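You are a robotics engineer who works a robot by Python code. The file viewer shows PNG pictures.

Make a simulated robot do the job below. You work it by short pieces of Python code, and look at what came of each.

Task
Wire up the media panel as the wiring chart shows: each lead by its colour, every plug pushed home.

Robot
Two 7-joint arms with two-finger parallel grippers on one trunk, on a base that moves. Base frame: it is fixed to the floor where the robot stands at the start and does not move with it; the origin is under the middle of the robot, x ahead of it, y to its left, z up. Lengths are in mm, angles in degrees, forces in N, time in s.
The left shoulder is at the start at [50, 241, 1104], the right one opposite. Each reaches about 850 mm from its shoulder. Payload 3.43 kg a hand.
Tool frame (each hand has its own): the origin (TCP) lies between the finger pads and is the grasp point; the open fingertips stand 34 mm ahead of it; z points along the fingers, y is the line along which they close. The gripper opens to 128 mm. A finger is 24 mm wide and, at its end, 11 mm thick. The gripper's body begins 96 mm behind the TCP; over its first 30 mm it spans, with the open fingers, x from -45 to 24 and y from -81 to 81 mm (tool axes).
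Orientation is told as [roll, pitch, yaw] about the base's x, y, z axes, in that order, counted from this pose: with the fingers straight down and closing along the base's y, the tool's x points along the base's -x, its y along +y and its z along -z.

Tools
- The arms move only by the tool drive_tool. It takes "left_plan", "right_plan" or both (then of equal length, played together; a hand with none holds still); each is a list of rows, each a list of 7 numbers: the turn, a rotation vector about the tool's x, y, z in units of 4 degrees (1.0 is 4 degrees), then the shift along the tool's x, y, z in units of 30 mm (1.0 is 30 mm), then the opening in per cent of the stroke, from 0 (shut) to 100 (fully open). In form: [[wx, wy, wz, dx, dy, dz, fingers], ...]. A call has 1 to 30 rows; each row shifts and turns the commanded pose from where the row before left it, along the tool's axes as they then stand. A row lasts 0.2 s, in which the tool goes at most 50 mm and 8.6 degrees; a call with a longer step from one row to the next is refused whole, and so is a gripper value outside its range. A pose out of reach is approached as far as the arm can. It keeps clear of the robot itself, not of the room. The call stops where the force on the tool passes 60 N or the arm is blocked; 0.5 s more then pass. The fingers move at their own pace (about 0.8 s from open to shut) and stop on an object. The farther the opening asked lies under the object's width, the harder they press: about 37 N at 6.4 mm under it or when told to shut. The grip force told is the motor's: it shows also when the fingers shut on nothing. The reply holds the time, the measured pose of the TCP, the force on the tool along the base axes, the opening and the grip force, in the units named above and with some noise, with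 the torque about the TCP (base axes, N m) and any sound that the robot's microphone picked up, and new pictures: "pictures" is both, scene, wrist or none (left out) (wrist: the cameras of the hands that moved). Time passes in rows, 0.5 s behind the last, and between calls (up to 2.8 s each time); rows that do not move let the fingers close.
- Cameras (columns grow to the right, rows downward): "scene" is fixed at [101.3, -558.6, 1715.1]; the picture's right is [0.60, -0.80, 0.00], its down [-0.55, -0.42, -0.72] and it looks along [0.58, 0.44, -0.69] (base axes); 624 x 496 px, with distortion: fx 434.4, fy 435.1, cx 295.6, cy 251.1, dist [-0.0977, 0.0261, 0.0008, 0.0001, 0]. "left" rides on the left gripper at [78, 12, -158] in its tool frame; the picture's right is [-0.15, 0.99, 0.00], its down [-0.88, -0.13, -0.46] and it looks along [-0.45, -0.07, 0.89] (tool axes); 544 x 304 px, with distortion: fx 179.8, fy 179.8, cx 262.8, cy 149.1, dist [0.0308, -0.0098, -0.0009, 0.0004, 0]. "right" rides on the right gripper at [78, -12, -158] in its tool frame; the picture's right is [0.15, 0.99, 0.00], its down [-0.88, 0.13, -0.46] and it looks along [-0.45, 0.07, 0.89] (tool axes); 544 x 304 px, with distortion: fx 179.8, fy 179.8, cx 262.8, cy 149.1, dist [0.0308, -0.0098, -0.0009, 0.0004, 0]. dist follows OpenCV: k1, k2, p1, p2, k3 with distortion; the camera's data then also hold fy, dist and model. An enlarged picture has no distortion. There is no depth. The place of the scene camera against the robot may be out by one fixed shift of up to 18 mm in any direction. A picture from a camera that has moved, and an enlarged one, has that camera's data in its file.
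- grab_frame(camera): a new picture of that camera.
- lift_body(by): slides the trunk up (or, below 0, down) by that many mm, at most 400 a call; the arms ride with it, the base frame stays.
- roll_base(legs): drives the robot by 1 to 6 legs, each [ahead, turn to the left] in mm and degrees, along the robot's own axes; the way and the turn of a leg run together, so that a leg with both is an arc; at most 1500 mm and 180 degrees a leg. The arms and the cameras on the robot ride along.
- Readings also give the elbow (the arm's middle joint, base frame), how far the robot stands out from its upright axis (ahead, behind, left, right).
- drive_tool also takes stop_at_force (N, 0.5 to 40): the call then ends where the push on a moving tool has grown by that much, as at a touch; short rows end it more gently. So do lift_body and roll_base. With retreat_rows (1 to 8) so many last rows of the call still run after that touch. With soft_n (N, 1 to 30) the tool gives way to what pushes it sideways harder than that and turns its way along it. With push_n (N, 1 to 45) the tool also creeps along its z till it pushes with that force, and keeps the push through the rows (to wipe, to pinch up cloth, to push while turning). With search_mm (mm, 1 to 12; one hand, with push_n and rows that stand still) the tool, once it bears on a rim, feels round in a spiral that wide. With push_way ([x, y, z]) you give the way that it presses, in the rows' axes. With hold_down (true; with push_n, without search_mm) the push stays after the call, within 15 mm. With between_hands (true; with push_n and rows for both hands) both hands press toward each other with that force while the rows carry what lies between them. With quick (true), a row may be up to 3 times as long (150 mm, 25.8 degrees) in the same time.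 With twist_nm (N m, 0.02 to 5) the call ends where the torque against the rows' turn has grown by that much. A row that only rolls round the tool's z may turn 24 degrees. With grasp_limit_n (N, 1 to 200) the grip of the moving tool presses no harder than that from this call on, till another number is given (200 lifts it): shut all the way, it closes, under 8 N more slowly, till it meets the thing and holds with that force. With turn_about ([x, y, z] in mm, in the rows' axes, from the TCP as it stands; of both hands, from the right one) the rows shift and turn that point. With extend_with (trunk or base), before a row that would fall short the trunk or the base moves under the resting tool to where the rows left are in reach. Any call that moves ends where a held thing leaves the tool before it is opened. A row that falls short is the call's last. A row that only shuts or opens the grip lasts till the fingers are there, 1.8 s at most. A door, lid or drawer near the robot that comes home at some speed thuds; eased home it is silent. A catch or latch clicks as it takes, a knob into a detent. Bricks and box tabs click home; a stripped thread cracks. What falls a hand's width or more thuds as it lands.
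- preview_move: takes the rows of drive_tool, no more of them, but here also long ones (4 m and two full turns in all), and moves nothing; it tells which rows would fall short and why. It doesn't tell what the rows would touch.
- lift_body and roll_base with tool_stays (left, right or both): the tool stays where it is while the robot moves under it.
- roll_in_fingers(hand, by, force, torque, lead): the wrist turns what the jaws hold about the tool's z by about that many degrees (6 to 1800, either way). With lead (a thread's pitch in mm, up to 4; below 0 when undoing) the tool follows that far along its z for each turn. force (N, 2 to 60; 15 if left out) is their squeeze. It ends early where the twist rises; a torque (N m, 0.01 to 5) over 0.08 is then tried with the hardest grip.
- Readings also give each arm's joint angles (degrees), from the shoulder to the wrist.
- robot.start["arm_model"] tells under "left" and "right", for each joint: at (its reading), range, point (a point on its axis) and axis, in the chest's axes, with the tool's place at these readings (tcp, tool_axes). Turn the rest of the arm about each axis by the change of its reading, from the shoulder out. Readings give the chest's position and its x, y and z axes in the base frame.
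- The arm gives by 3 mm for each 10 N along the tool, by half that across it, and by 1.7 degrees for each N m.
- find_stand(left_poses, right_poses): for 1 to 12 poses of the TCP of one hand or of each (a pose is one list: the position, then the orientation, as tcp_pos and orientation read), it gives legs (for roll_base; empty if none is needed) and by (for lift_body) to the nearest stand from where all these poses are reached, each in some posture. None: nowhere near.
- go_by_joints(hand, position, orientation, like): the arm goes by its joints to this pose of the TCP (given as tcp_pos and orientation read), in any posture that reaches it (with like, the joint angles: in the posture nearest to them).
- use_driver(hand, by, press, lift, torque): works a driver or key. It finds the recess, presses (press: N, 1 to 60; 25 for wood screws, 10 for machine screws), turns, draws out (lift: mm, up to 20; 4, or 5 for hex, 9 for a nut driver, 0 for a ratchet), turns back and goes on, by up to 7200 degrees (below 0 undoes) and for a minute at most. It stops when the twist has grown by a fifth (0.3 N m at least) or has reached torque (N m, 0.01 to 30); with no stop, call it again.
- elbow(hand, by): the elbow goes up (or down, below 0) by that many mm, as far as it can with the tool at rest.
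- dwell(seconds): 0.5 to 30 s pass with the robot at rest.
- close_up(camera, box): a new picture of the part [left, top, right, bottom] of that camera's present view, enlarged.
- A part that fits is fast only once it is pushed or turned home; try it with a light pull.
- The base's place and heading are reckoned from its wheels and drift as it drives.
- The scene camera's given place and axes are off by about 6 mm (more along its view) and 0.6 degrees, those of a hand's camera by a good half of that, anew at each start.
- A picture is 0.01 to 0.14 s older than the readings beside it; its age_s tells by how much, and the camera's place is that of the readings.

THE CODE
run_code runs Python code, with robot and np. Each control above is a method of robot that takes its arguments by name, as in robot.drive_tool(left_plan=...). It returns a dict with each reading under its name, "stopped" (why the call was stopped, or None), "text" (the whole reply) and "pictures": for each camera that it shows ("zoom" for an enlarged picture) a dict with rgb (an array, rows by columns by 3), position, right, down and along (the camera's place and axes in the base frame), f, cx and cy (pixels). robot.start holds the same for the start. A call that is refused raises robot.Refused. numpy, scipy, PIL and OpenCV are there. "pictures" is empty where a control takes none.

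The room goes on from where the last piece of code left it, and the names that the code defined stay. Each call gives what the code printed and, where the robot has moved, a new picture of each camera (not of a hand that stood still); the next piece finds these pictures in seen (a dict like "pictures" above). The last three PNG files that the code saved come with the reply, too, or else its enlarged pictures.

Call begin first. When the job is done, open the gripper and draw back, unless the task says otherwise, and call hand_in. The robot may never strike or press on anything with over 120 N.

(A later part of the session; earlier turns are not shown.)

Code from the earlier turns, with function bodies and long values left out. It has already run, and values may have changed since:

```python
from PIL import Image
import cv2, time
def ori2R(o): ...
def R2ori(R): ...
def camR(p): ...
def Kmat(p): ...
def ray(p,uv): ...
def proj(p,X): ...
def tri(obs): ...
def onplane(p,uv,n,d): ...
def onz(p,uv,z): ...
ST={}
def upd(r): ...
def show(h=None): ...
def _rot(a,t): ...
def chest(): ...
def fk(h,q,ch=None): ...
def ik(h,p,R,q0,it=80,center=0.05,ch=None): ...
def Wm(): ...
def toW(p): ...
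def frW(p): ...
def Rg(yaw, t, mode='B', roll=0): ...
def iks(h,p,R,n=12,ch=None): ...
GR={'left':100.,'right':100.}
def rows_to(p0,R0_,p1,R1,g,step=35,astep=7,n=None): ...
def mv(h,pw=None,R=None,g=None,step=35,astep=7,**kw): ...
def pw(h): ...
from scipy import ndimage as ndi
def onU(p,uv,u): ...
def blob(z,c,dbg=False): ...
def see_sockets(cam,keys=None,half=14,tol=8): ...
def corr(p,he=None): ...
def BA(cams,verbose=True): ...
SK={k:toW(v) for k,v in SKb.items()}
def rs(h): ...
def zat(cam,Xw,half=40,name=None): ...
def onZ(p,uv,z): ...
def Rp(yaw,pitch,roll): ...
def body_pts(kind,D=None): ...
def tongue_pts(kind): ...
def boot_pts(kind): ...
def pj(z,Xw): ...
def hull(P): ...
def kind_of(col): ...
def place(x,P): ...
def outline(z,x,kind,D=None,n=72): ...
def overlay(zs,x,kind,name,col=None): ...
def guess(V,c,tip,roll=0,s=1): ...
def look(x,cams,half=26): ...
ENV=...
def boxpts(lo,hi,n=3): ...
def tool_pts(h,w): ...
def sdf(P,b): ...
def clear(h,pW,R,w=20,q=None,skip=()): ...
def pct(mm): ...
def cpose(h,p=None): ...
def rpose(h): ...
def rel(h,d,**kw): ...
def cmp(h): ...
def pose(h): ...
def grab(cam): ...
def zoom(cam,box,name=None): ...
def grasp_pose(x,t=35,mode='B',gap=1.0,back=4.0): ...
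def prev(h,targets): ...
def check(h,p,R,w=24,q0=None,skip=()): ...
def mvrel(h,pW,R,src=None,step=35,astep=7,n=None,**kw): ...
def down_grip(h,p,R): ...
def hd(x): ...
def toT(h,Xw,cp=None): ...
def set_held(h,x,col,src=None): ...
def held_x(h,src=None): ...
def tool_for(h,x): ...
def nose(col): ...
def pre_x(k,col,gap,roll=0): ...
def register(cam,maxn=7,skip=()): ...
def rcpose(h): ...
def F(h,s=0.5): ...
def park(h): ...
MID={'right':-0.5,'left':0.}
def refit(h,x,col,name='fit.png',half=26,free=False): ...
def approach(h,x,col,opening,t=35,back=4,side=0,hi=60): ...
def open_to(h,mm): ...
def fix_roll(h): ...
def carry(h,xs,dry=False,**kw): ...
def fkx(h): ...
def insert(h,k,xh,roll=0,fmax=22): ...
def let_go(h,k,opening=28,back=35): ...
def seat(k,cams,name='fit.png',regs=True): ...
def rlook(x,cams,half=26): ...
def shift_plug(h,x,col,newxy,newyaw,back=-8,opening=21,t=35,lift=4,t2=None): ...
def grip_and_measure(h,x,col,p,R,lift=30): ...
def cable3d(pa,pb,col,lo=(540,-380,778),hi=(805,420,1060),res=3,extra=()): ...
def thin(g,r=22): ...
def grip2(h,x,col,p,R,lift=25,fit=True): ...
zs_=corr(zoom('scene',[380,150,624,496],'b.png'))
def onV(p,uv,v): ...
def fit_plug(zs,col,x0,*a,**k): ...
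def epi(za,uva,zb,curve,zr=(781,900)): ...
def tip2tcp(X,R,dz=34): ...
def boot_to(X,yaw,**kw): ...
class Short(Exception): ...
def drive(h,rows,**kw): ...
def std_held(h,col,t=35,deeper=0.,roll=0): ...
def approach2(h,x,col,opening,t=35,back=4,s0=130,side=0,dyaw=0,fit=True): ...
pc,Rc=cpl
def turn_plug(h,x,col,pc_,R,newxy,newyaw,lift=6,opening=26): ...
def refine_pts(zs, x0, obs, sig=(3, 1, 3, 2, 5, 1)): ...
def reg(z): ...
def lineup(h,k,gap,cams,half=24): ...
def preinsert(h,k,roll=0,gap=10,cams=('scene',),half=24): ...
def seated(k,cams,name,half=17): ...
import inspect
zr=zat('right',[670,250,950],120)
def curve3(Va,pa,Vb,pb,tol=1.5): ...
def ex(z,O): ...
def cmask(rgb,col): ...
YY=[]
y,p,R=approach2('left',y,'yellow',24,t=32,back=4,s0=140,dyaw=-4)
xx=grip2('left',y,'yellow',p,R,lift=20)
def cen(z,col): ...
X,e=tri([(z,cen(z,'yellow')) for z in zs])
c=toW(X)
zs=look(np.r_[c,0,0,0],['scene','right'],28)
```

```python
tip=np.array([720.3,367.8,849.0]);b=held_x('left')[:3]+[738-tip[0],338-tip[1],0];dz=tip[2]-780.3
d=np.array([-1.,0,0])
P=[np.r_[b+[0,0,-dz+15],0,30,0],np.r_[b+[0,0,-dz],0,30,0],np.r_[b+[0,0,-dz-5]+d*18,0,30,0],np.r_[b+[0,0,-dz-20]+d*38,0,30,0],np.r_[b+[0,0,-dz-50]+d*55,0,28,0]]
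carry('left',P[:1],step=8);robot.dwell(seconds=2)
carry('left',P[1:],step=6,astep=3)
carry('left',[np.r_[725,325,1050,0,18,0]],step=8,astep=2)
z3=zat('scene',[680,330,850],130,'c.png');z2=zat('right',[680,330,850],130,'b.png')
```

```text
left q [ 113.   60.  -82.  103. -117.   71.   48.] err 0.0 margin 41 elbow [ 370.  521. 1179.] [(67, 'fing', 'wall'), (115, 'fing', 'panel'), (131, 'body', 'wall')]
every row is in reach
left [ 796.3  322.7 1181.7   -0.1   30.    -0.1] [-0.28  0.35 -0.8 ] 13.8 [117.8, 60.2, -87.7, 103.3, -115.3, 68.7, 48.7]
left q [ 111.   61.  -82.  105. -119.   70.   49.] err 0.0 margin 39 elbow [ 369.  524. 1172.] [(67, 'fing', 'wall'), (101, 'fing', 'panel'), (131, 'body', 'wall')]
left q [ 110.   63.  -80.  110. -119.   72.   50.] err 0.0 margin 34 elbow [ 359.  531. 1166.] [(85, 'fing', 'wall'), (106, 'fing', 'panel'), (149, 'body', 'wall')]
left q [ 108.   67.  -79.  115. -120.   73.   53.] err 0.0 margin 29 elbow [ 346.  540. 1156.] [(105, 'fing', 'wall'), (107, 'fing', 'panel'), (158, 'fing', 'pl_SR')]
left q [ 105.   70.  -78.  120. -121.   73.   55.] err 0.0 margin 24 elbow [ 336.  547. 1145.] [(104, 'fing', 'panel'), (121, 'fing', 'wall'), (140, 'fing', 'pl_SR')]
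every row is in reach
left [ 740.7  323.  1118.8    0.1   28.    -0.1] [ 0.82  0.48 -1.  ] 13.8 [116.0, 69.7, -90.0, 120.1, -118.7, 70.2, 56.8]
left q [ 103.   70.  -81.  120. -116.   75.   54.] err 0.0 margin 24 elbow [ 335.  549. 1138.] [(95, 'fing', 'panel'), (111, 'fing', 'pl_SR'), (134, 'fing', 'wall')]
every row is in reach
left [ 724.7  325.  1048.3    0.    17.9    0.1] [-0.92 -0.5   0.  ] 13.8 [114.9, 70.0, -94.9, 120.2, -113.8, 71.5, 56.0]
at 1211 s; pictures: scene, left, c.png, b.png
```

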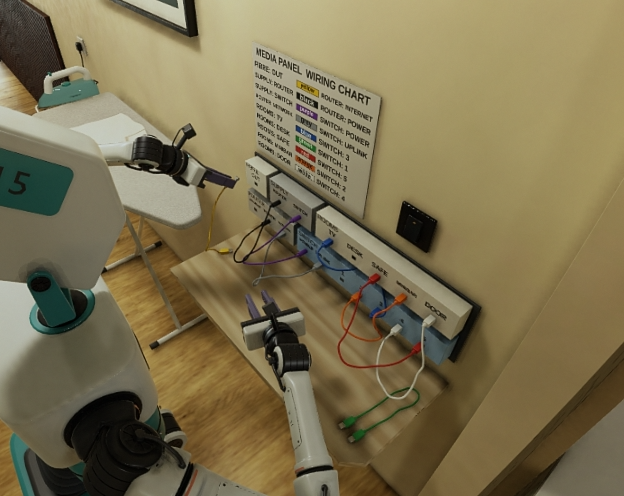

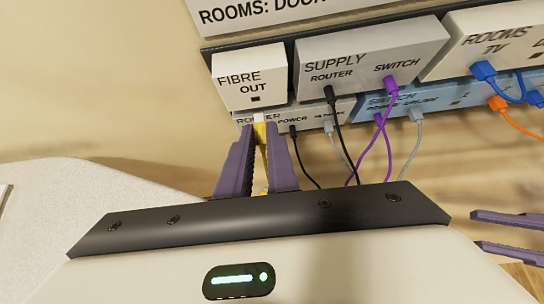

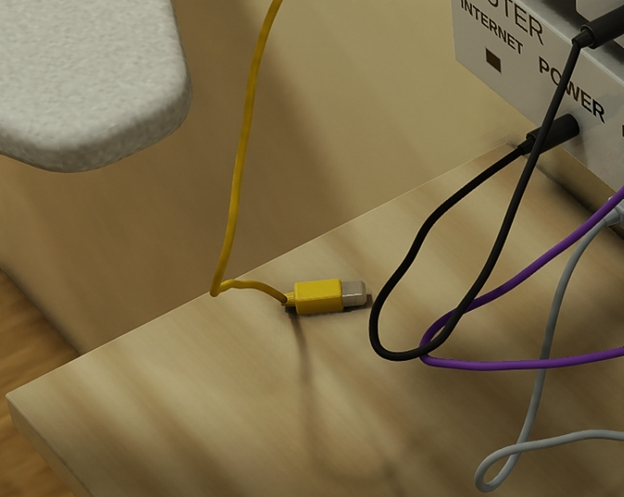

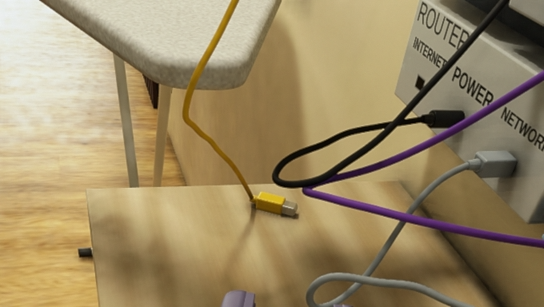

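```python
carry('left',[np.r_[735,328,970,0,8,0],np.r_[750,338,908,0,0,0]],step=8,astep=2,stop_at_force=4)
p_=[665,60,1020];R_=Rg(72,68,'B');check('right',p_,R_,28);mv('right',[600,20,1020],R_,step=20);mv('right',p_,R_,step=20)
xh,zs=preinsert('left','INT',0,10,cams=('right','scene'),half=24)
z3=zat('scene',[680,330,850],130,'c.png')
for z in zs: print('socket px',proj(z,frW(SK['INT']))[0]*400/z['rgb'].shape[0])
```

```text
left q [  97.   67.  -85.  114. -114.   73.   51.] err 0.0 margin 30 elbow [ 354.  541. 1125.] [(80, 'fing', 'panel'), (86, 'fing', 'pl_SR'), (97, 'fing', 'pl_RP')]
left q [  91.   62.  -85.  104. -111.   72.   46.] err 0.0 margin 40 elbow [ 375.  529. 1110.] [(48, 'fing', 'pl_RP'), (62, 'fing', 'panel'), (77, 'fing', 'board')]
every row is in reach
left [750.8 338.5 907.9   0.    0.1  -0. ] [0.88 0.19 0.1 ] 13.8 [103.5, 62.1, -101.3, 103.5, -107.0, 66.1, 47.7]
right q [ 71.  35. -64. 102. -85.  41. -19.] err 0.0 margin 42 elbow [ 434. -386. 1025.] [(83, 'fing', 'pl_TV'), (85, 'body', 'pl_SAFE'), (92, 'body', 'panel')]
left q [  92.   59.  -87.   97. -110.   70.   43.] err 0.0 margin 45 elbow [ 389.  519. 1112.] [(37, 'fing', 'panel'), (41, 'fing', 'pl_RP'), (59, 'cam', 'panel')]
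reg left ['OUT', 'INT'] [ 0.23  0.31 -0.38 -0.02 -0.02  0.  ] res 0.02
reg right ['DESK', 'OUT', 'INT'] [-0.16  1.49  0.14 -0.1  -0.02  0.08] res 0.07
held rel [-11.4   0.8   0.8  -0.   -0.1   0.3] F [-0.17  0.02 -0.58]
socket px [336.78  40.64]
socket px [507.09 200.27]
socket px [311.72 171.29]
at 1223 s; pictures: scene, right, left, fit.png, c.png
```

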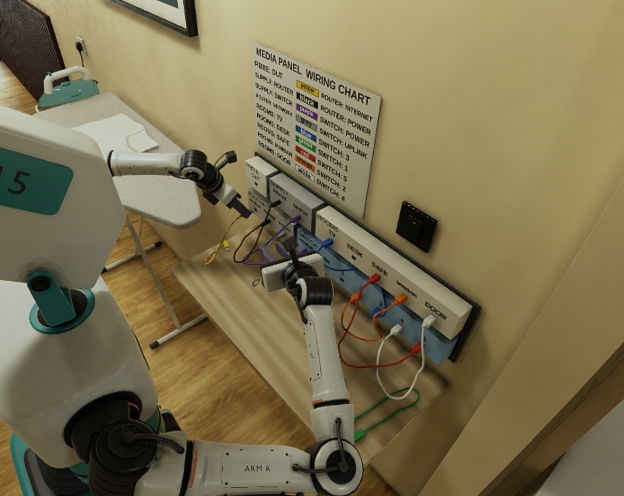

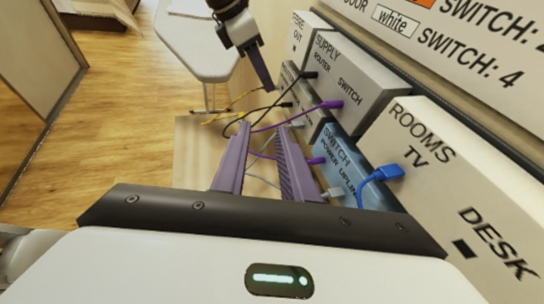

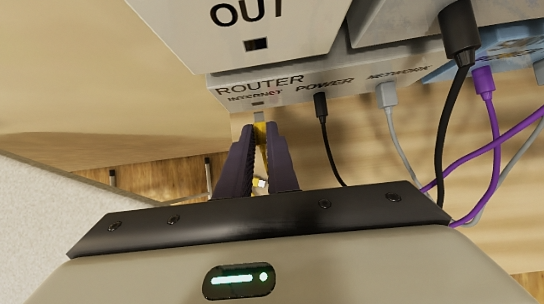

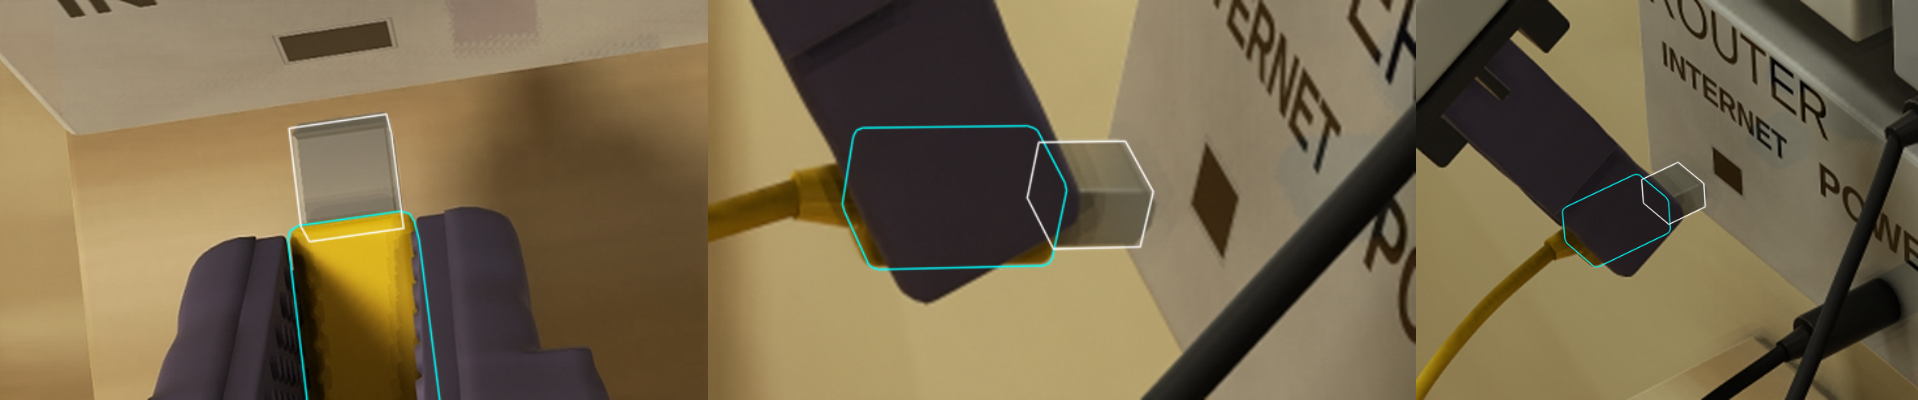

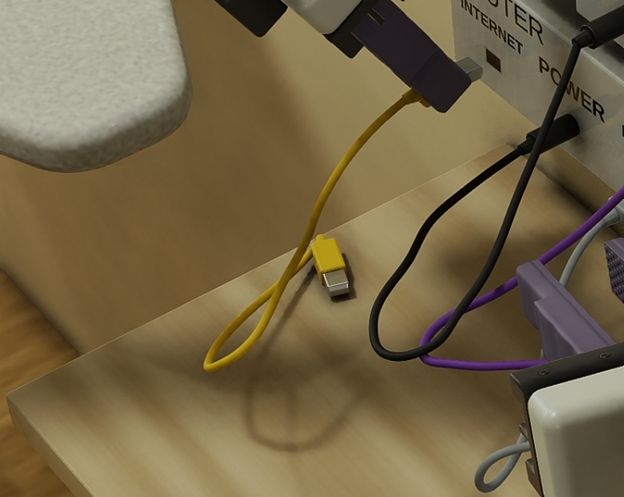

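```python
ok=insert('left','INT',xh,0,fmax=20)
if ok:
    let_go('left','INT',opening=26,back=35)
    register('left');register('right');x,zs=seated('INT',['left','right'],'a.png')
z3=zat('scene',[680,330,850],130,'c.png')
```

```text
[(-2.3, -0.2, -0.2, 0.1), (-1.1, -1.1, -0.2, 0.2), (0.4, -0.4, 0.0, 0.1), (1.7, -0.2, 0.2, 0.2), (2.8, 1.5, -0.2, -0.3), (4.3, 2.3, -0.5, -0.2), (6.0, 3.4, -0.2, 0.2), (6.1, 5.6, -0.4, 0.7), (6.7, 8.0, -0.1, 0.6), (9.8, 7.2, -0.2, 0.5), (11.8, 8.4, 0.0, 1.2), (11.7, 11.1, 0.3, 1.6), (12.4, 15.3, -1.0, 0.7), (12.8, 19.4, 1.3, 2.7), (13.1, 23.6, 1.4, 2.2)]
home [13.11 -0.06  0.17] 13.8
eased to [-5.13  0.62 -0.65]
reg left ['OUT'] [ 0.48  0.97  0.17  0.02 -0.01  0.01] res 0.01
reg right ['DESK', 'OUT'] [ 0.23  1.18  0.09 -0.06  0.01  0.14] res 0.02
at 1247 s; pictures: scene, left, a.png, c.png
```

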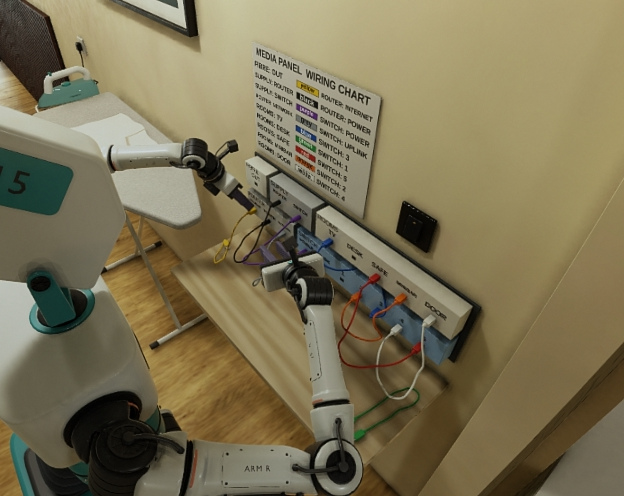

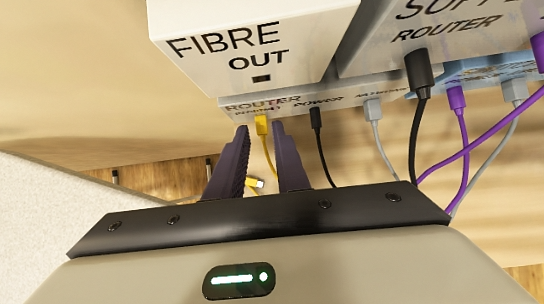

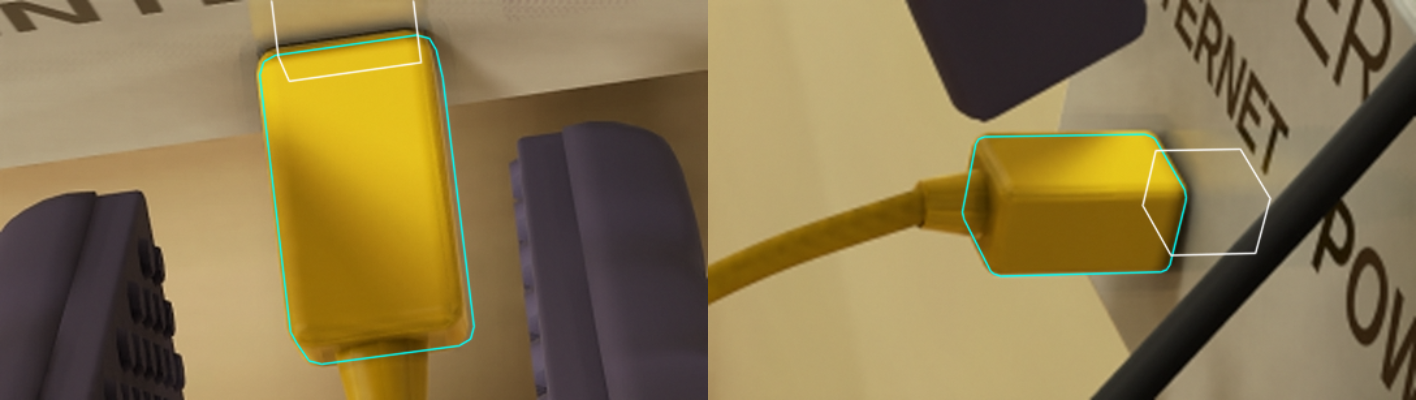

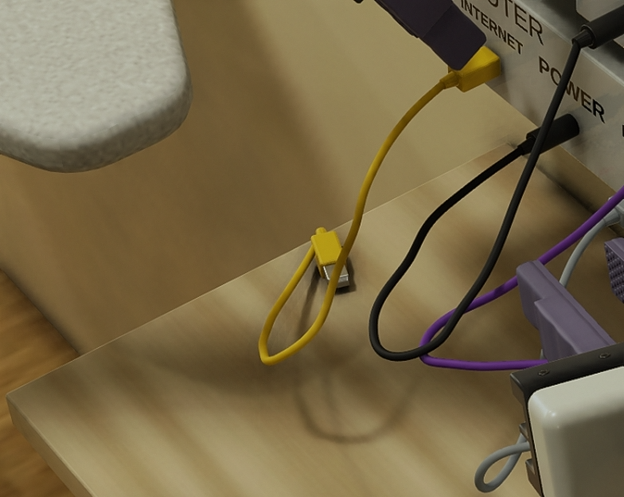

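```python
rel('left',[-70,0,40],step=20)
mv('left',[650,370,980],Rg(0,28,'B'),step=20)
mv('right',[560,40,960],Rg(65,65,'B'),step=20)
z1=zat('left',[700,360,790],70,'b.png');z2=zat('right',[690,350,820],80,'c.png')
x0=guess(z3,(327,250),(340,283));print(x0)
y=fit_plug(look(x0,['left','scene']),'yellow',x0,name='a.png');print(ENV)
```

```text
[ 718.8   387.43  786.   -109.06    0.      0.  ]
yellow x [ 716.4  382.3  787.7 -110.6    1.3    1.5] low 781.3 med 0.22 inl 0.68 
{'table': ([530, -372, 745], [865, 412, 780.3]), 'panel': ([809.5, -350, 870], [865, 390, 1075]), 'wall': ([848, -2000, 0], [1000, 2000, 2500]), 'post': ([735, -600, 0], [900, -465, 2500]), 'cab': ([680, -1500, 0], [900, -595, 980]), 'board': ([555, 432, 835], [900, 1500, 890])}
at 1251 s; pictures: scene, right, left, b.png, c.png, a.png
```

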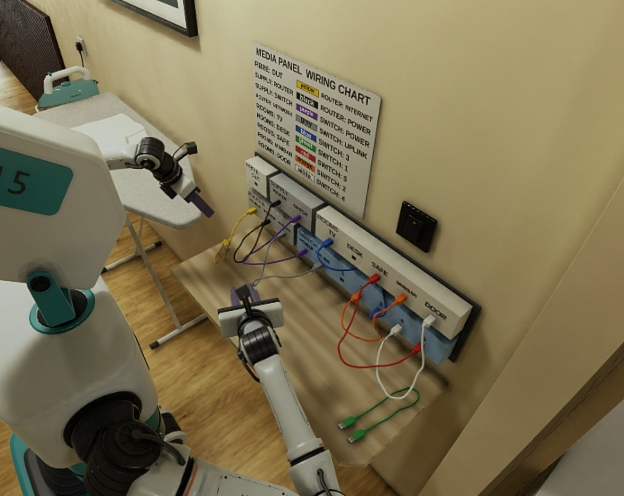

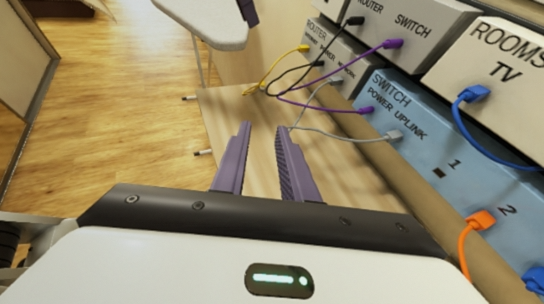

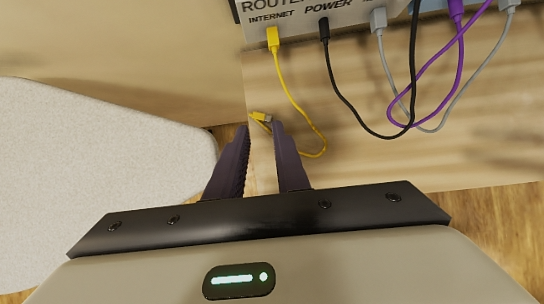

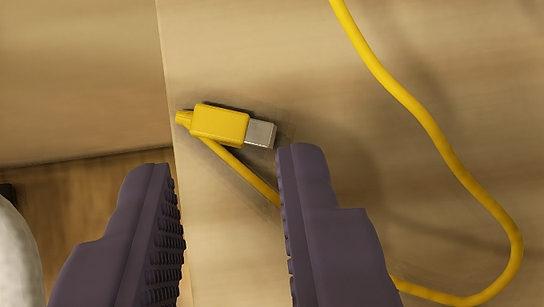

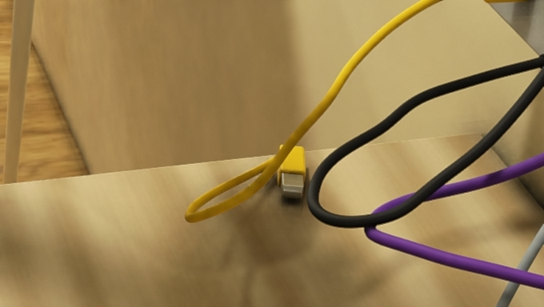

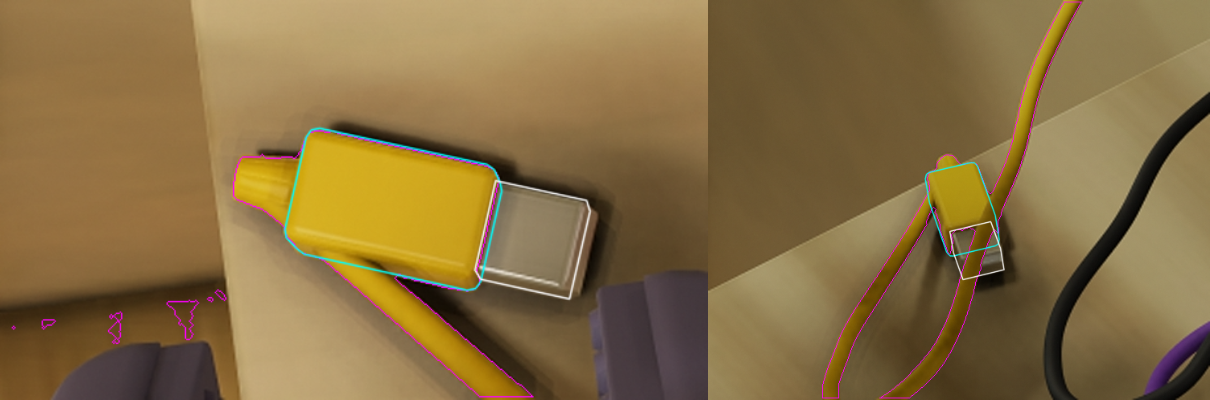

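```python
za=zat('left',[680,450,870],90,'a.png');zb=zat('right',[690,470,870],110,'b.png');zc=zat('scene',[690,470,870],130,'c.png')
```

```text
at 1251 s; pictures: a.png, b.png, c.png
```

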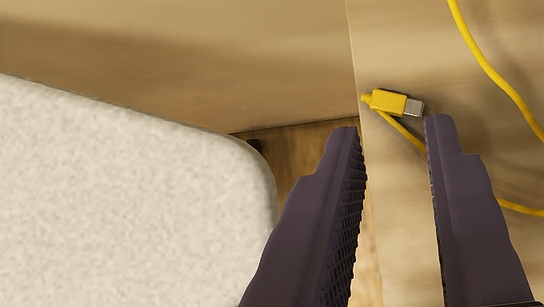

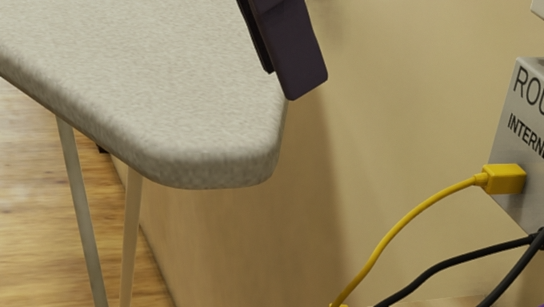

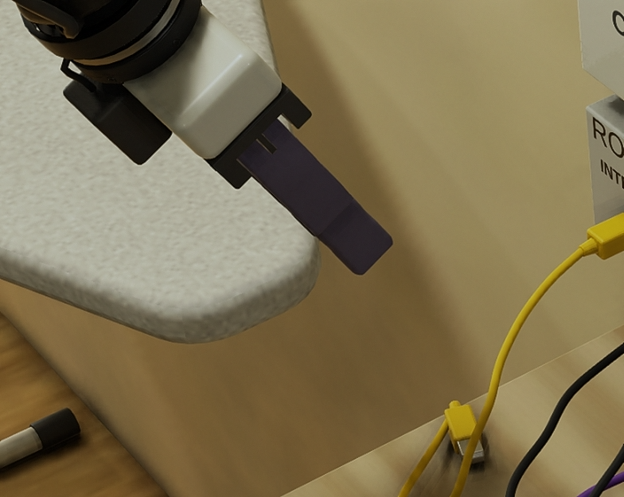

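```python
for zz in (860,875,890):
    a=onZ(za,np.array([277,225.]),zz);print(zz,a.round(),'right top/bot',onV(zb,np.array([225,156.]),a[1]+4).round(),onV(zb,np.array([225,189.]),a[1]+3).round(),'scene top/bot',onV(zc,np.array([255,296.]),a[1]+4).round(),onV(zc,np.array([255,326.]),a[1]+3).round())
for q in [(0,74),(120,105),(230,137),(262,157),(275,190)]: print(onZ(za,np.array(q,float),880).round())
print('panel corner',onU(zc,np.array([596,222.]),809.7).round(),onU(zc,np.array([587,104.]),809.7).round(),onU(zc,np.array([582,66.]),809.7).round())
```

```text
860 [638. 454. 860.] right top/bot [652. 458. 873.] [652. 457. 852.] scene top/bot [646. 458. 869.] [643. 457. 851.]
875 [638. 449. 875.] right top/bot [651. 453. 876.] [650. 452. 854.] scene top/bot [644. 453. 873.] [640. 452. 855.]
890 [638. 444. 890.] right top/bot [649. 448. 878.] [649. 447. 857.] scene top/bot [642. 448. 877.] [638. 447. 860.]
[747. 602. 880.]
[718. 531. 880.]
[691. 468. 880.]
[677. 451. 880.]
[657. 446. 880.]
panel corner [810. 378. 886.] [810. 378. 962.] [810. 380. 985.]
at 1251 s; pictures: none, as the robot has not moved
```

```python
ENV['board']=([585,443,848],[700,1500,883]);ENV['board2']=([540,485,848],[800,1500,883])
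ENV['panel']=([809.5,-350,870],[865,381,1075]);ENV['plate']=([845,-360,860],[865,400,1085])
y[2]=786.3;y[4:]=0
for t,dy in ((15,0),(20,0),(20,5),(20,10),(24,5)):
    x=y.copy();x[3]+=dy;p,R=grasp_pose(x,t,gap=2.5,back=5);print(t,dy);check('left',p,R,24)
    zt=Wm().T@R[:,2];check('left',p-zt*45,R,24);check('left',p-zt*100,R,24)
    set_held('left',x,'yellow',(frW(p),R));T=tool_for('left',np.r_[SK['OUT']-[12.65,0,0],0,0,0]);check('left',*T,14)
```

```text
15 0
left q [  84.   45.  -91.   49.  -75.   87. -105.] err 0.0 margin 28 elbow [ 444.  465. 1081.] [(0, 'body', 'board'), (7, 'body', 'panel'), (12, 'fing', 'board')]
left q [  89.   45.  -93.   47.  -74.   92. -107.] err 0.0 margin 23 elbow [ 446.  464. 1103.] [(7, 'body', 'panel'), (13, 'fing', 'board'), (18, 'body', 'wall')]
left q [  96.   43.  -96.   41.  -72.   97. -109.] err 0.0 margin 18 elbow [ 452.  456. 1130.] [(11, 'body', 'panel'), (13, 'body', 'wall'), (16, 'wrist', 'wall')]
left q [111.  38. -97.  61. -85.  89.  24.] err 0.0 margin 26 elbow [ 451.  437. 1194.] [(1, 'cam', 'wall'), (11, 'fing', 'panel'), (39, 'body', 'panel')]
20 0
left q [  83.   42.  -90.   41.  -71.   90. -111.] err 0.0 margin 25 elbow [ 452.  454. 1077.] [(-3, 'body', 'board'), (7, 'body', 'panel'), (7, 'fing', 'board')]
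left q [  88.   41.  -92.   36.  -70.   95. -114.] err 0.0 margin 20 elbow [ 458.  449. 1098.] [(8, 'fing', 'board'), (11, 'body', 'wall'), (12, 'body', 'panel')]
left q [  94.   36.  -93.   23.  -71.  103. -120.] err 0.0 margin 12 elbow [ 472.  426. 1121.] [(5, 'body', 'wall'), (6, 'wrist', 'wall'), (18, 'fing', 'board')]
left q [110.  43. -95.  70. -89.  86.  29.] err 0.0 margin 29 elbow [ 438.  458. 1187.] [(13, 'fing', 'panel'), (18, 'cam', 'wall'), (45, 'body', 'panel')]
20 5
left q [  83.   45.  -89.   45.  -71.   88. -105.] err 0.0 margin 27 elbow [ 444.  465. 1076.] [(-5, 'body', 'board'), (5, 'fing', 'board'), (9, 'body', 'panel')]
left q [  88.   44.  -91.   41.  -70.   93. -107.] err 0.0 margin 22 elbow [ 447.  463. 1098.] [(7, 'fing', 'board'), (19, 'body', 'panel'), (21, 'body', 'wall')]
left q [  94.   41.  -94.   32.  -69.  100. -111.] err 0.0 margin 15 elbow [ 457.  450. 1123.] [(16, 'body', 'wall'), (16, 'wrist', 'wall'), (17, 'fing', 'board')]
left q [110.  43. -95.  70. -89.  86.  29.] err 0.0 margin 29 elbow [ 438.  458. 1187.] [(13, 'fing', 'panel'), (18, 'cam', 'wall'), (45, 'body', 'panel')]
20 10
left q [ 82.  47. -88.  49. -71.  86. -99.] err 0.0 margin 29 elbow [ 435.  474. 1076.] [(-3, 'body', 'board'), (7, 'fing', 'board'), (11, 'body', 'board2')]
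left q [  88.   47.  -91.   46.  -70.   91. -100.] err 0.0 margin 24 elbow [ 437.  475. 1097.] [(9, 'fing', 'board'), (26, 'body', 'panel'), (30, 'wrist', 'wall')]
left q [  94.   46.  -94.   39.  -68.   97. -103.] err 0.0 margin 18 elbow [ 443.  467. 1123.] [(16, 'fing', 'board'), (26, 'wrist', 'wall'), (27, 'body', 'wall')]
left q [110.  43. -95.  70. -89.  86.  29.] err 0.0 margin 29 elbow [ 438.  458. 1187.] [(13, 'fing', 'panel'), (18, 'cam', 'wall'), (45, 'body', 'panel')]
24 5
left q [  82.   43.  -88.   38.  -68.   91. -110.] err 0.0 margin 24 elbow [ 451.  455. 1072.] [(-7, 'body', 'board'), (2, 'fing', 'board'), (5, 'body', 'board2')]
left q [  87.   41.  -90.   31.  -67.   96. -113.] err 0.0 margin 19 elbow [ 458.  448. 1092.] [(3, 'fing', 'board'), (15, 'wrist', 'wall'), (17, 'body', 'wall')]
left q [  92.   30.  -88.    6.  -74.  106. -125.] err 0.8 margin 4 elbow [ 487.  398. 1116.] [(9, 'wrist', 'wall'), (11, 'body', 'wall'), (14, 'fing', 'board')]
left q [109.  46. -93.  76. -92.  83.  32.] err 0.0 margin 32 elbow [ 428.  472. 1180.] [(15, 'fing', 'panel'), (33, 'cam', 'wall'), (50, 'body', 'panel')]
at 1251 s; pictures: none, as the robot has not moved
```

```python
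mv('left',[650,330,1010],Rg(0,22,'B'),step=20)
z1=zat('left',[690,340,810],80,'a.png');z3=zat('scene',[690,340,820],90,'b.png')
for p_,R_ in [([655,325,812],Rg(45,55,'B')),([655,325,812],Rg(45,45,'B')),([650,315,805],Rg(50,62,'B'))]:
    check('right',p_,R_,30);print(prev('right',[(np.array([560,200,900.]),R_),(np.array(p_,float),R_)]))
```

```text
right q [  73.  -20. -103.   62. -152.   41.   67.] err 0.0 margin 3 elbow [ 463.  -98. 1020.] [(16, 'fing', 'table'), (50, 'body', 'table'), (90, 'fing', 'board')]
right hand would fall short: row 4 (row 4: the arm would meet the robot's body; short by 23.0 mm and 0.0 degrees; the last pose is in reach with the trunk moved by -150.0 mm; with extend_with the robot looks for a place from which the rows are in reach)
right q [  76.  -23. -100.   54. -132.   45.   50.] err 16.8 margin 0 elbow [ 462.  -84. 1036.] [(16, 'fing', 'table'), (64, 'body', 'table'), (91, 'fing', 'board')]
right hand would fall short: row 4 (row 4: the arm would meet the robot's body; short by 42.0 mm and 0.0 degrees; no clear posture reaches the last pose from here; it does with the tool turned by [24.0, -10.0, 15.0] degrees about the base axes; with extend_with the robot looks for a place from which the rows are in reach)
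right q [  62.  -13.  -95.   68. -164.   36.   63.] err 14.3 margin 0 elbow [ 454. -134.  968.] [(9, 'fing', 'table'), (30, 'body', 'table'), (67, 'wrist', 'table')]
right hand would fall short: row 2, 3, 4 (row 2: joint 5 at its end (1 is at the shoulder); short by 12.0 mm and 1.0 degrees; another posture of the arm reaches the last pose; with extend_with the robot looks for a place from which the rows are in reach)
at 1252 s; pictures: scene, left, a.png, b.png
```

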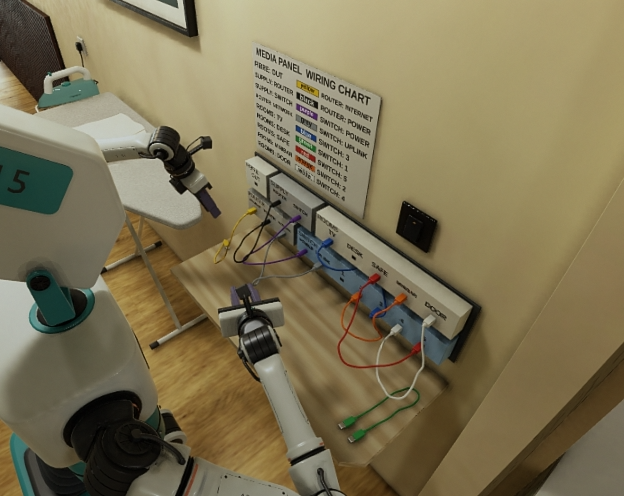

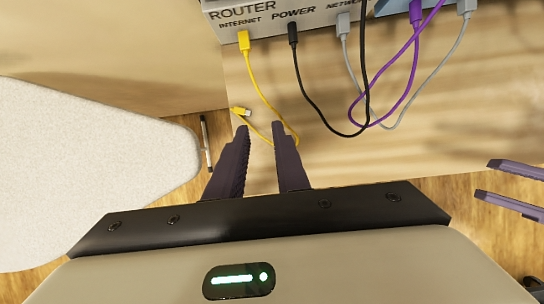

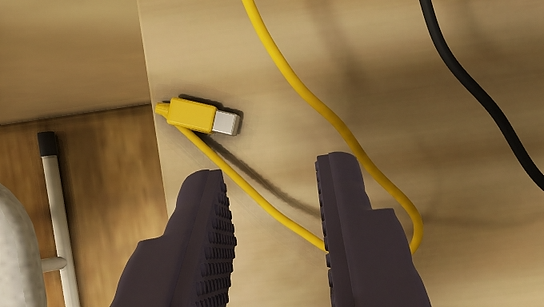

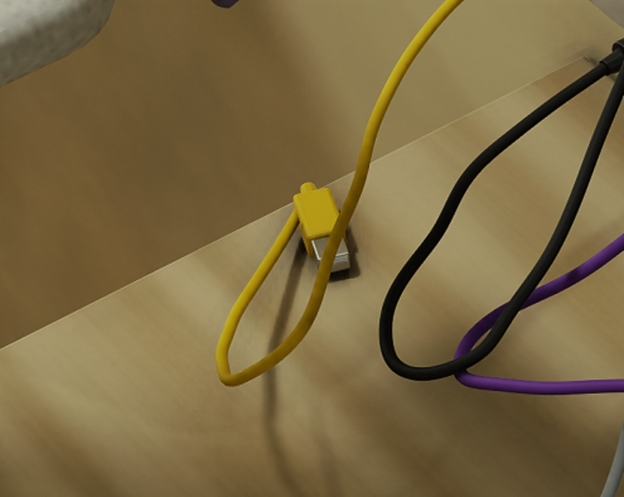

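```python
mv('left',[640,375,1010],Rg(0,22,'B'),step=20)
z1=zat('left',[680,330,810],80,'a.png')
from scipy.spatial import cKDTree
def skel(z,col):
    m=cmask(z['rgb'],col);dt=ndi.distance_transform_edt(m);r=(dt>=ndi.maximum_filter(dt,3)-.3)&(dt>1.5);ys,xs=np.nonzero(r);return np.c_[xs,ys].astype(float)
def along(za,pts,zb,col,zr=(780,920)):
    T=cKDTree(skel(zb,col))
    for q in pts:
        Zs=np.arange(*zr,.5);P=np.array([onZ(za,np.array(q,float),zz) for zz in Zs]);d=T.query(proj(zb,frW(P)))[0]
        print(q,[P[i].round().tolist() for i in range(1,len(d)-1) if d[i]<1.5 and d[i]==d[max(0,i-8):i+8].min()])
along(z3,[(270,255),(245,300),(228,335),(222,360),(230,380),(262,366),(295,338),(320,285),(350,205)],z1,'yellow')
```

```text
(270, 255) [[685.0, 365.0, 802.0], [642.0, 283.0, 886.0]]
(245, 300) [[632.0, 285.0, 870.0]]
(228, 335) [[642.0, 323.0, 818.0], [626.0, 291.0, 852.0]]
(222, 360) [[630.0, 305.0, 827.0], [627.0, 300.0, 832.0]]
(230, 380) [[636.0, 315.0, 805.0], [630.0, 302.0, 819.0], [625.0, 292.0, 830.0]]
(262, 366) [[631.0, 278.0, 844.0]]
(295, 338) [[643.0, 273.0, 854.0]]
(320, 285) [[659.0, 282.0, 862.0]]
(350, 205) [[685.0, 300.0, 872.0]]
at 1253 s; pictures: scene, left, a.png
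```

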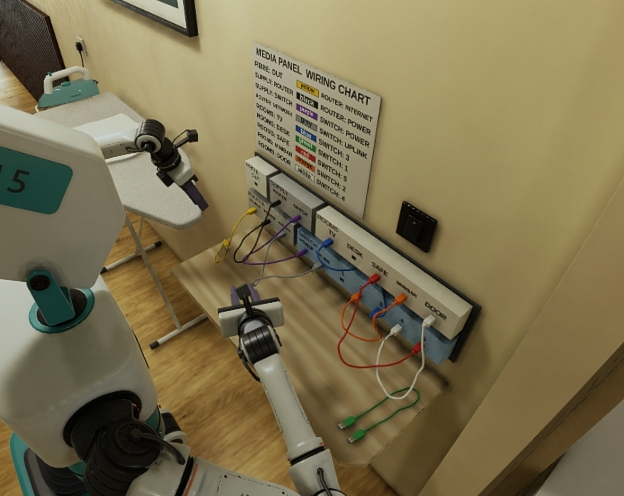

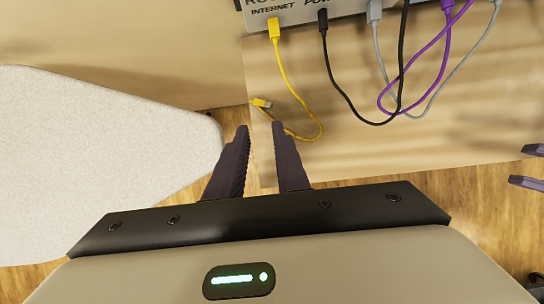

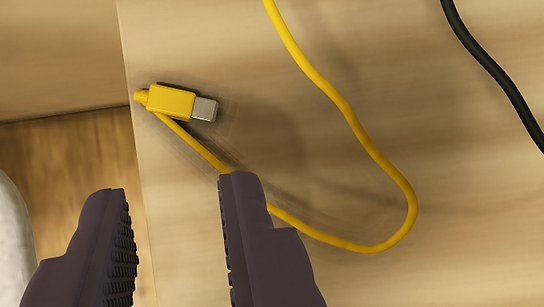

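```python
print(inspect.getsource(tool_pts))
zr=zat('right',pw('left')+[-20,0,80],130,'a.png');zs_=zat('scene',pw('left')+[-20,0,80],130,'b.png')
pc,Rc=rpose('left')
for z,n in((zr,'a.png'),(zs_,'b.png')):
    im=z['rgb'].copy()
    B=np.array([[x,yy,zz] for x in(-45,24) for yy in(-81,81) for zz in(-96,-126)],float)@Rc.T+pc
    Q=proj(z,B)
    for i in range(8):
        for j in range(i):
            if bin(i^j).count('1')==1: cv2.line(im,tuple(Q[i].astype(int)),tuple(Q[j].astype(int)),(0,255,255),1,cv2.LINE_AA)
    for k,P in tool_pts('left',26).items():
        for q in proj(z,P@Rc.T+pc): cv2.circle(im,tuple(q.astype(int)),1,(255,0,255),-1)
    Image.fromarray(im).resize((im.shape[1]*2,im.shape[0]*2),Image.LANCZOS).save(n)
```

```text
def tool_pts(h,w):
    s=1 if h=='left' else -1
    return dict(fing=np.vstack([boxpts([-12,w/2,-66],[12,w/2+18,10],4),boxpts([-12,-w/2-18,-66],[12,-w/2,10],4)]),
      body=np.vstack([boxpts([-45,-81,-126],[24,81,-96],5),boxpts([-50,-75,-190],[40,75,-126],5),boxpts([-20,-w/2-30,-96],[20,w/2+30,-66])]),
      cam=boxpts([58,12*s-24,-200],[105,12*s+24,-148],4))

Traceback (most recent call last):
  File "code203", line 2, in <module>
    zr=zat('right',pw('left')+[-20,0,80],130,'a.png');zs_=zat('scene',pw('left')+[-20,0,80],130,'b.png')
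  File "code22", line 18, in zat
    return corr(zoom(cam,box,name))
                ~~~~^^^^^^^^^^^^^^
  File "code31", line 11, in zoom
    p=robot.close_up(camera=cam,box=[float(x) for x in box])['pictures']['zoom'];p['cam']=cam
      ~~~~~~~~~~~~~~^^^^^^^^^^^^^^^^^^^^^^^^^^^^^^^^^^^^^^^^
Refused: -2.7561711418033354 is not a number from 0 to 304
at 1253 s; pictures: none, as the robot has not moved
```

```python
zs_=zat('scene',pw('left')+[-20,0,80],130)
pc,Rc=rpose('left')
for z,n in((zs_,'b.png'),):
    im=cv2.resize(z['rgb'],None,fx=2,fy=2,interpolation=cv2.INTER_CUBIC)
    B=np.array([[x,yy,zz] for x in(-45,24) for yy in(-81,81) for zz in(-96,-126)],float)@Rc.T+pc
    Q=proj(z,B)*2
    for i in range(8):
        for j in range(i):
            if bin(i^j).count('1')==1: cv2.line(im,tuple(Q[i].astype(int)),tuple(Q[j].astype(int)),(0,255,255),1,cv2.LINE_AA)
    Image.fromarray(im).save(n)
poly=np.array([[747,602],[718,531],[691,468],[677,451],[657,445],[620,445],[595,455],[560,540],[540,602]],np.float32)
def bdist(P):
    dxy=np.array([-cv2.pointPolygonTest(poly,(float(a),float(b)),True) for a,b,_ in P]);dz=np.maximum(P[:,2]-883,848-P[:,2])
    return np.where((dxy>0)|(dz>0),np.hypot(np.maximum(dxy,0),np.maximum(dz,0)),np.maximum(dxy,dz)).min()
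for t,dy in ((15,0),(18,0),(20,0),(18,5),(20,5),(18,10)):
    x=y.copy();x[3]+=dy;p,R=grasp_pose(x,t,gap=2.5,back=5);RW=Wm().T@R
    Pb=boxpts([-45,-81,-126],[24,81,-96],15)@RW.T+p;Pf=boxpts([-20,-42,-96],[20,42,-66],8)@RW.T+p;Pu=boxpts([-50,-75,-190],[40,75,-126],12)@RW.T+p
    print(t,dy,'board',[round(bdist(P)) for P in(Pb,Pf)],'panel',[round(sdf(P,ENV['panel']).min()) for P in(Pb,Pu)],'plate',[round(sdf(P,ENV['plate']).min()) for P in(Pb,Pu)],'maxu',Pu[:,0].max().round())
```

```text
15 0 board [17, 18] panel [7, 13] plate [33, 39] maxu 825.0
18 0 board [13, 16] panel [7, 13] plate [33, 39] maxu 829.0
20 0 board [11, 15] panel [7, 13] plate [33, 39] maxu 831.0
18 5 board [13, 13] panel [9, 15] plate [38, 44] maxu 821.0
20 5 board [11, 11] panel [9, 15] plate [38, 44] maxu 823.0
18 10 board [13, 10] panel [12, 17] plate [42, 48] maxu 812.0
at 1253 s; pictures: b.png
```

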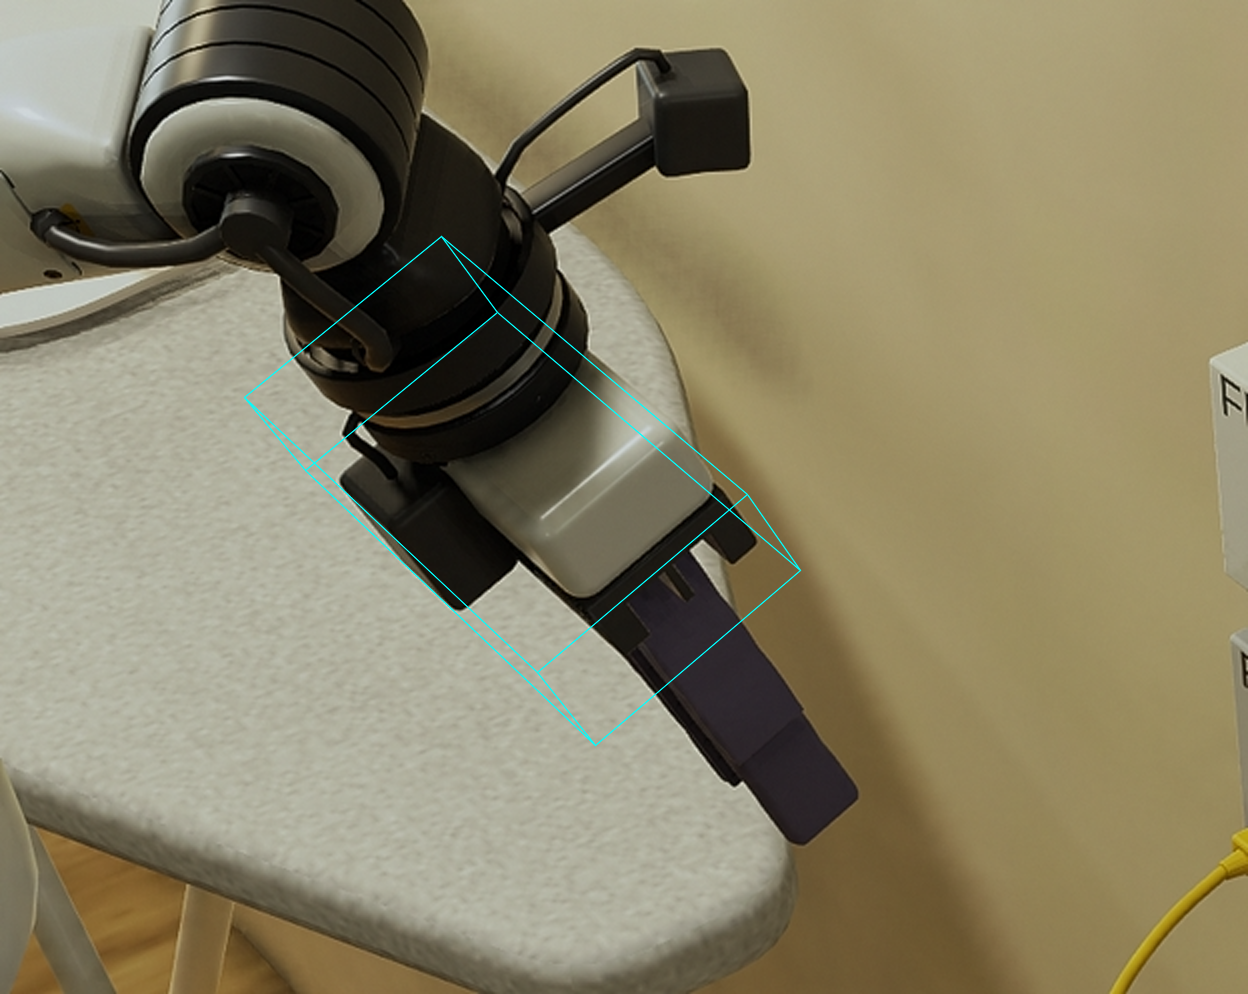

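```python
h='left';t=20;DY=2
def gpy(x):
    x=np.array(x,float);x[3]+=DY;p,R=grasp_pose(x,t,gap=2.5,back=5);return p-Wm().T@R[:,1]*MID[h],R
p,R=gpy(y);GR[h]=pct(24)
T=[(np.array([650,380,1000.]),Rg(-55,20,'B')),(np.array([680,395,980.]),R),(p+[0,0,130],R),(p+[0,0,30],R),(p,R)]
print(prev(h,T))
for q,Rq in T[:3]: mv(h,q,Rq,step=15,astep=6)
mv(h,p+[0,0,35],R,step=8,stop_at_force=3)
y=refit(h,y,'yellow','a.png');p,R=gpy(y);print((frW(p)-cpose(h)[0])@R,ST['left_joint angles'])
zs_=zat('scene',[730,400,880],130,'b.png')
```

```text
every row is in reach
yellow x [ 718.6  381.6  786.3 -110.2    0.     2.5] low 780.0 med 0.07 inl 0.85 
[-10.96  -2.97  33.86] [87.5, 44.6, -90.8, 44.4, -70.4, 92.8, -106.8]
at 1263 s; pictures: scene, left, a.png, b.png
```

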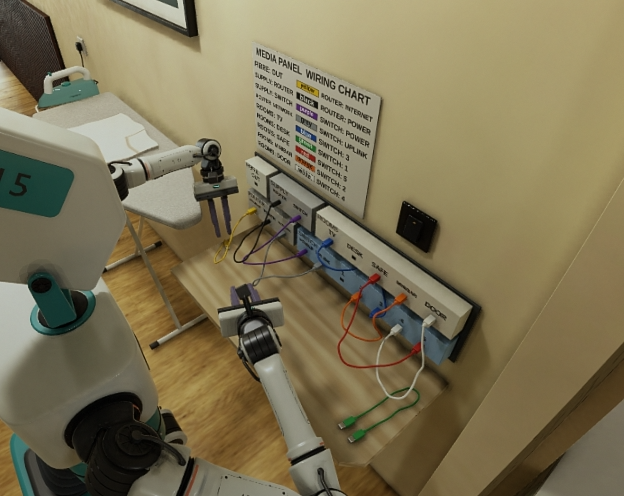

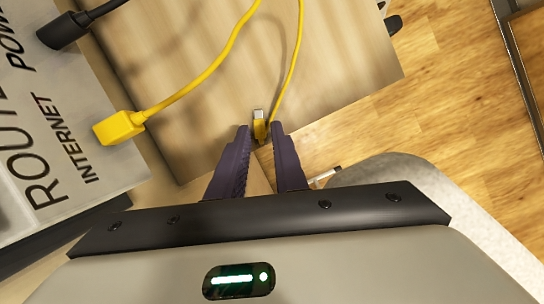

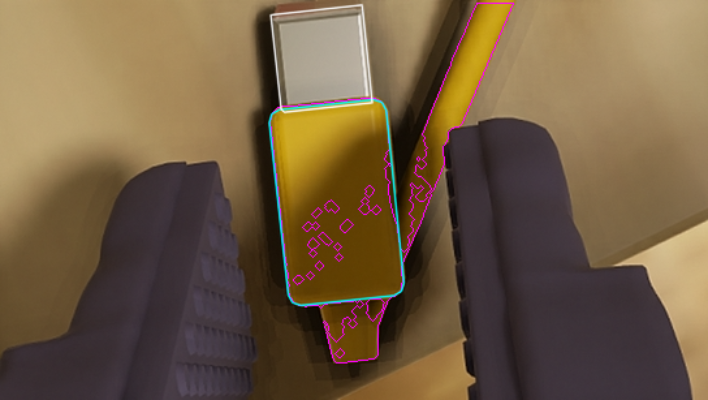

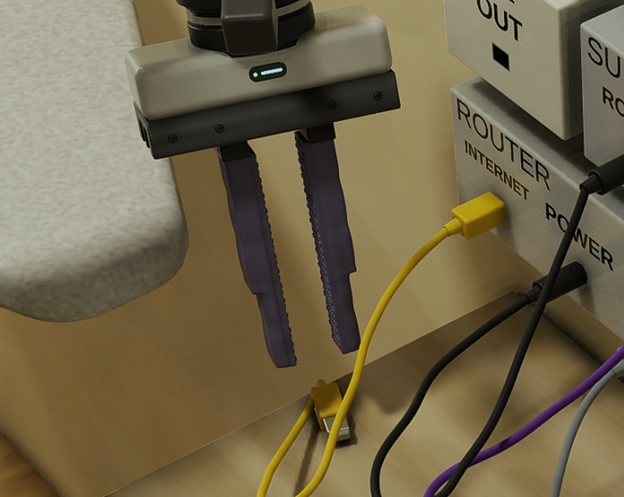

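```python
mvrel(h,p+[0,0,14],R,src=(cpose(h)[0],pose(h)[1]),step=5,stop_at_force=3)
rel(h,[0,0,-14],step=1.5,stop_at_force=2.5);print(pw(h)-p,ST[h+'_contact_force'])
z=zat(h,y[:3],26);overlay([z,zat('right',y[:3],26),zat('scene',y[:3],26)],y,'flat','a.png')
```

```text
[ 1.19 -0.35 -0.1 ] [-1.1, 0.2, 0.1]
at 1267 s; pictures: scene, left, a.png
```

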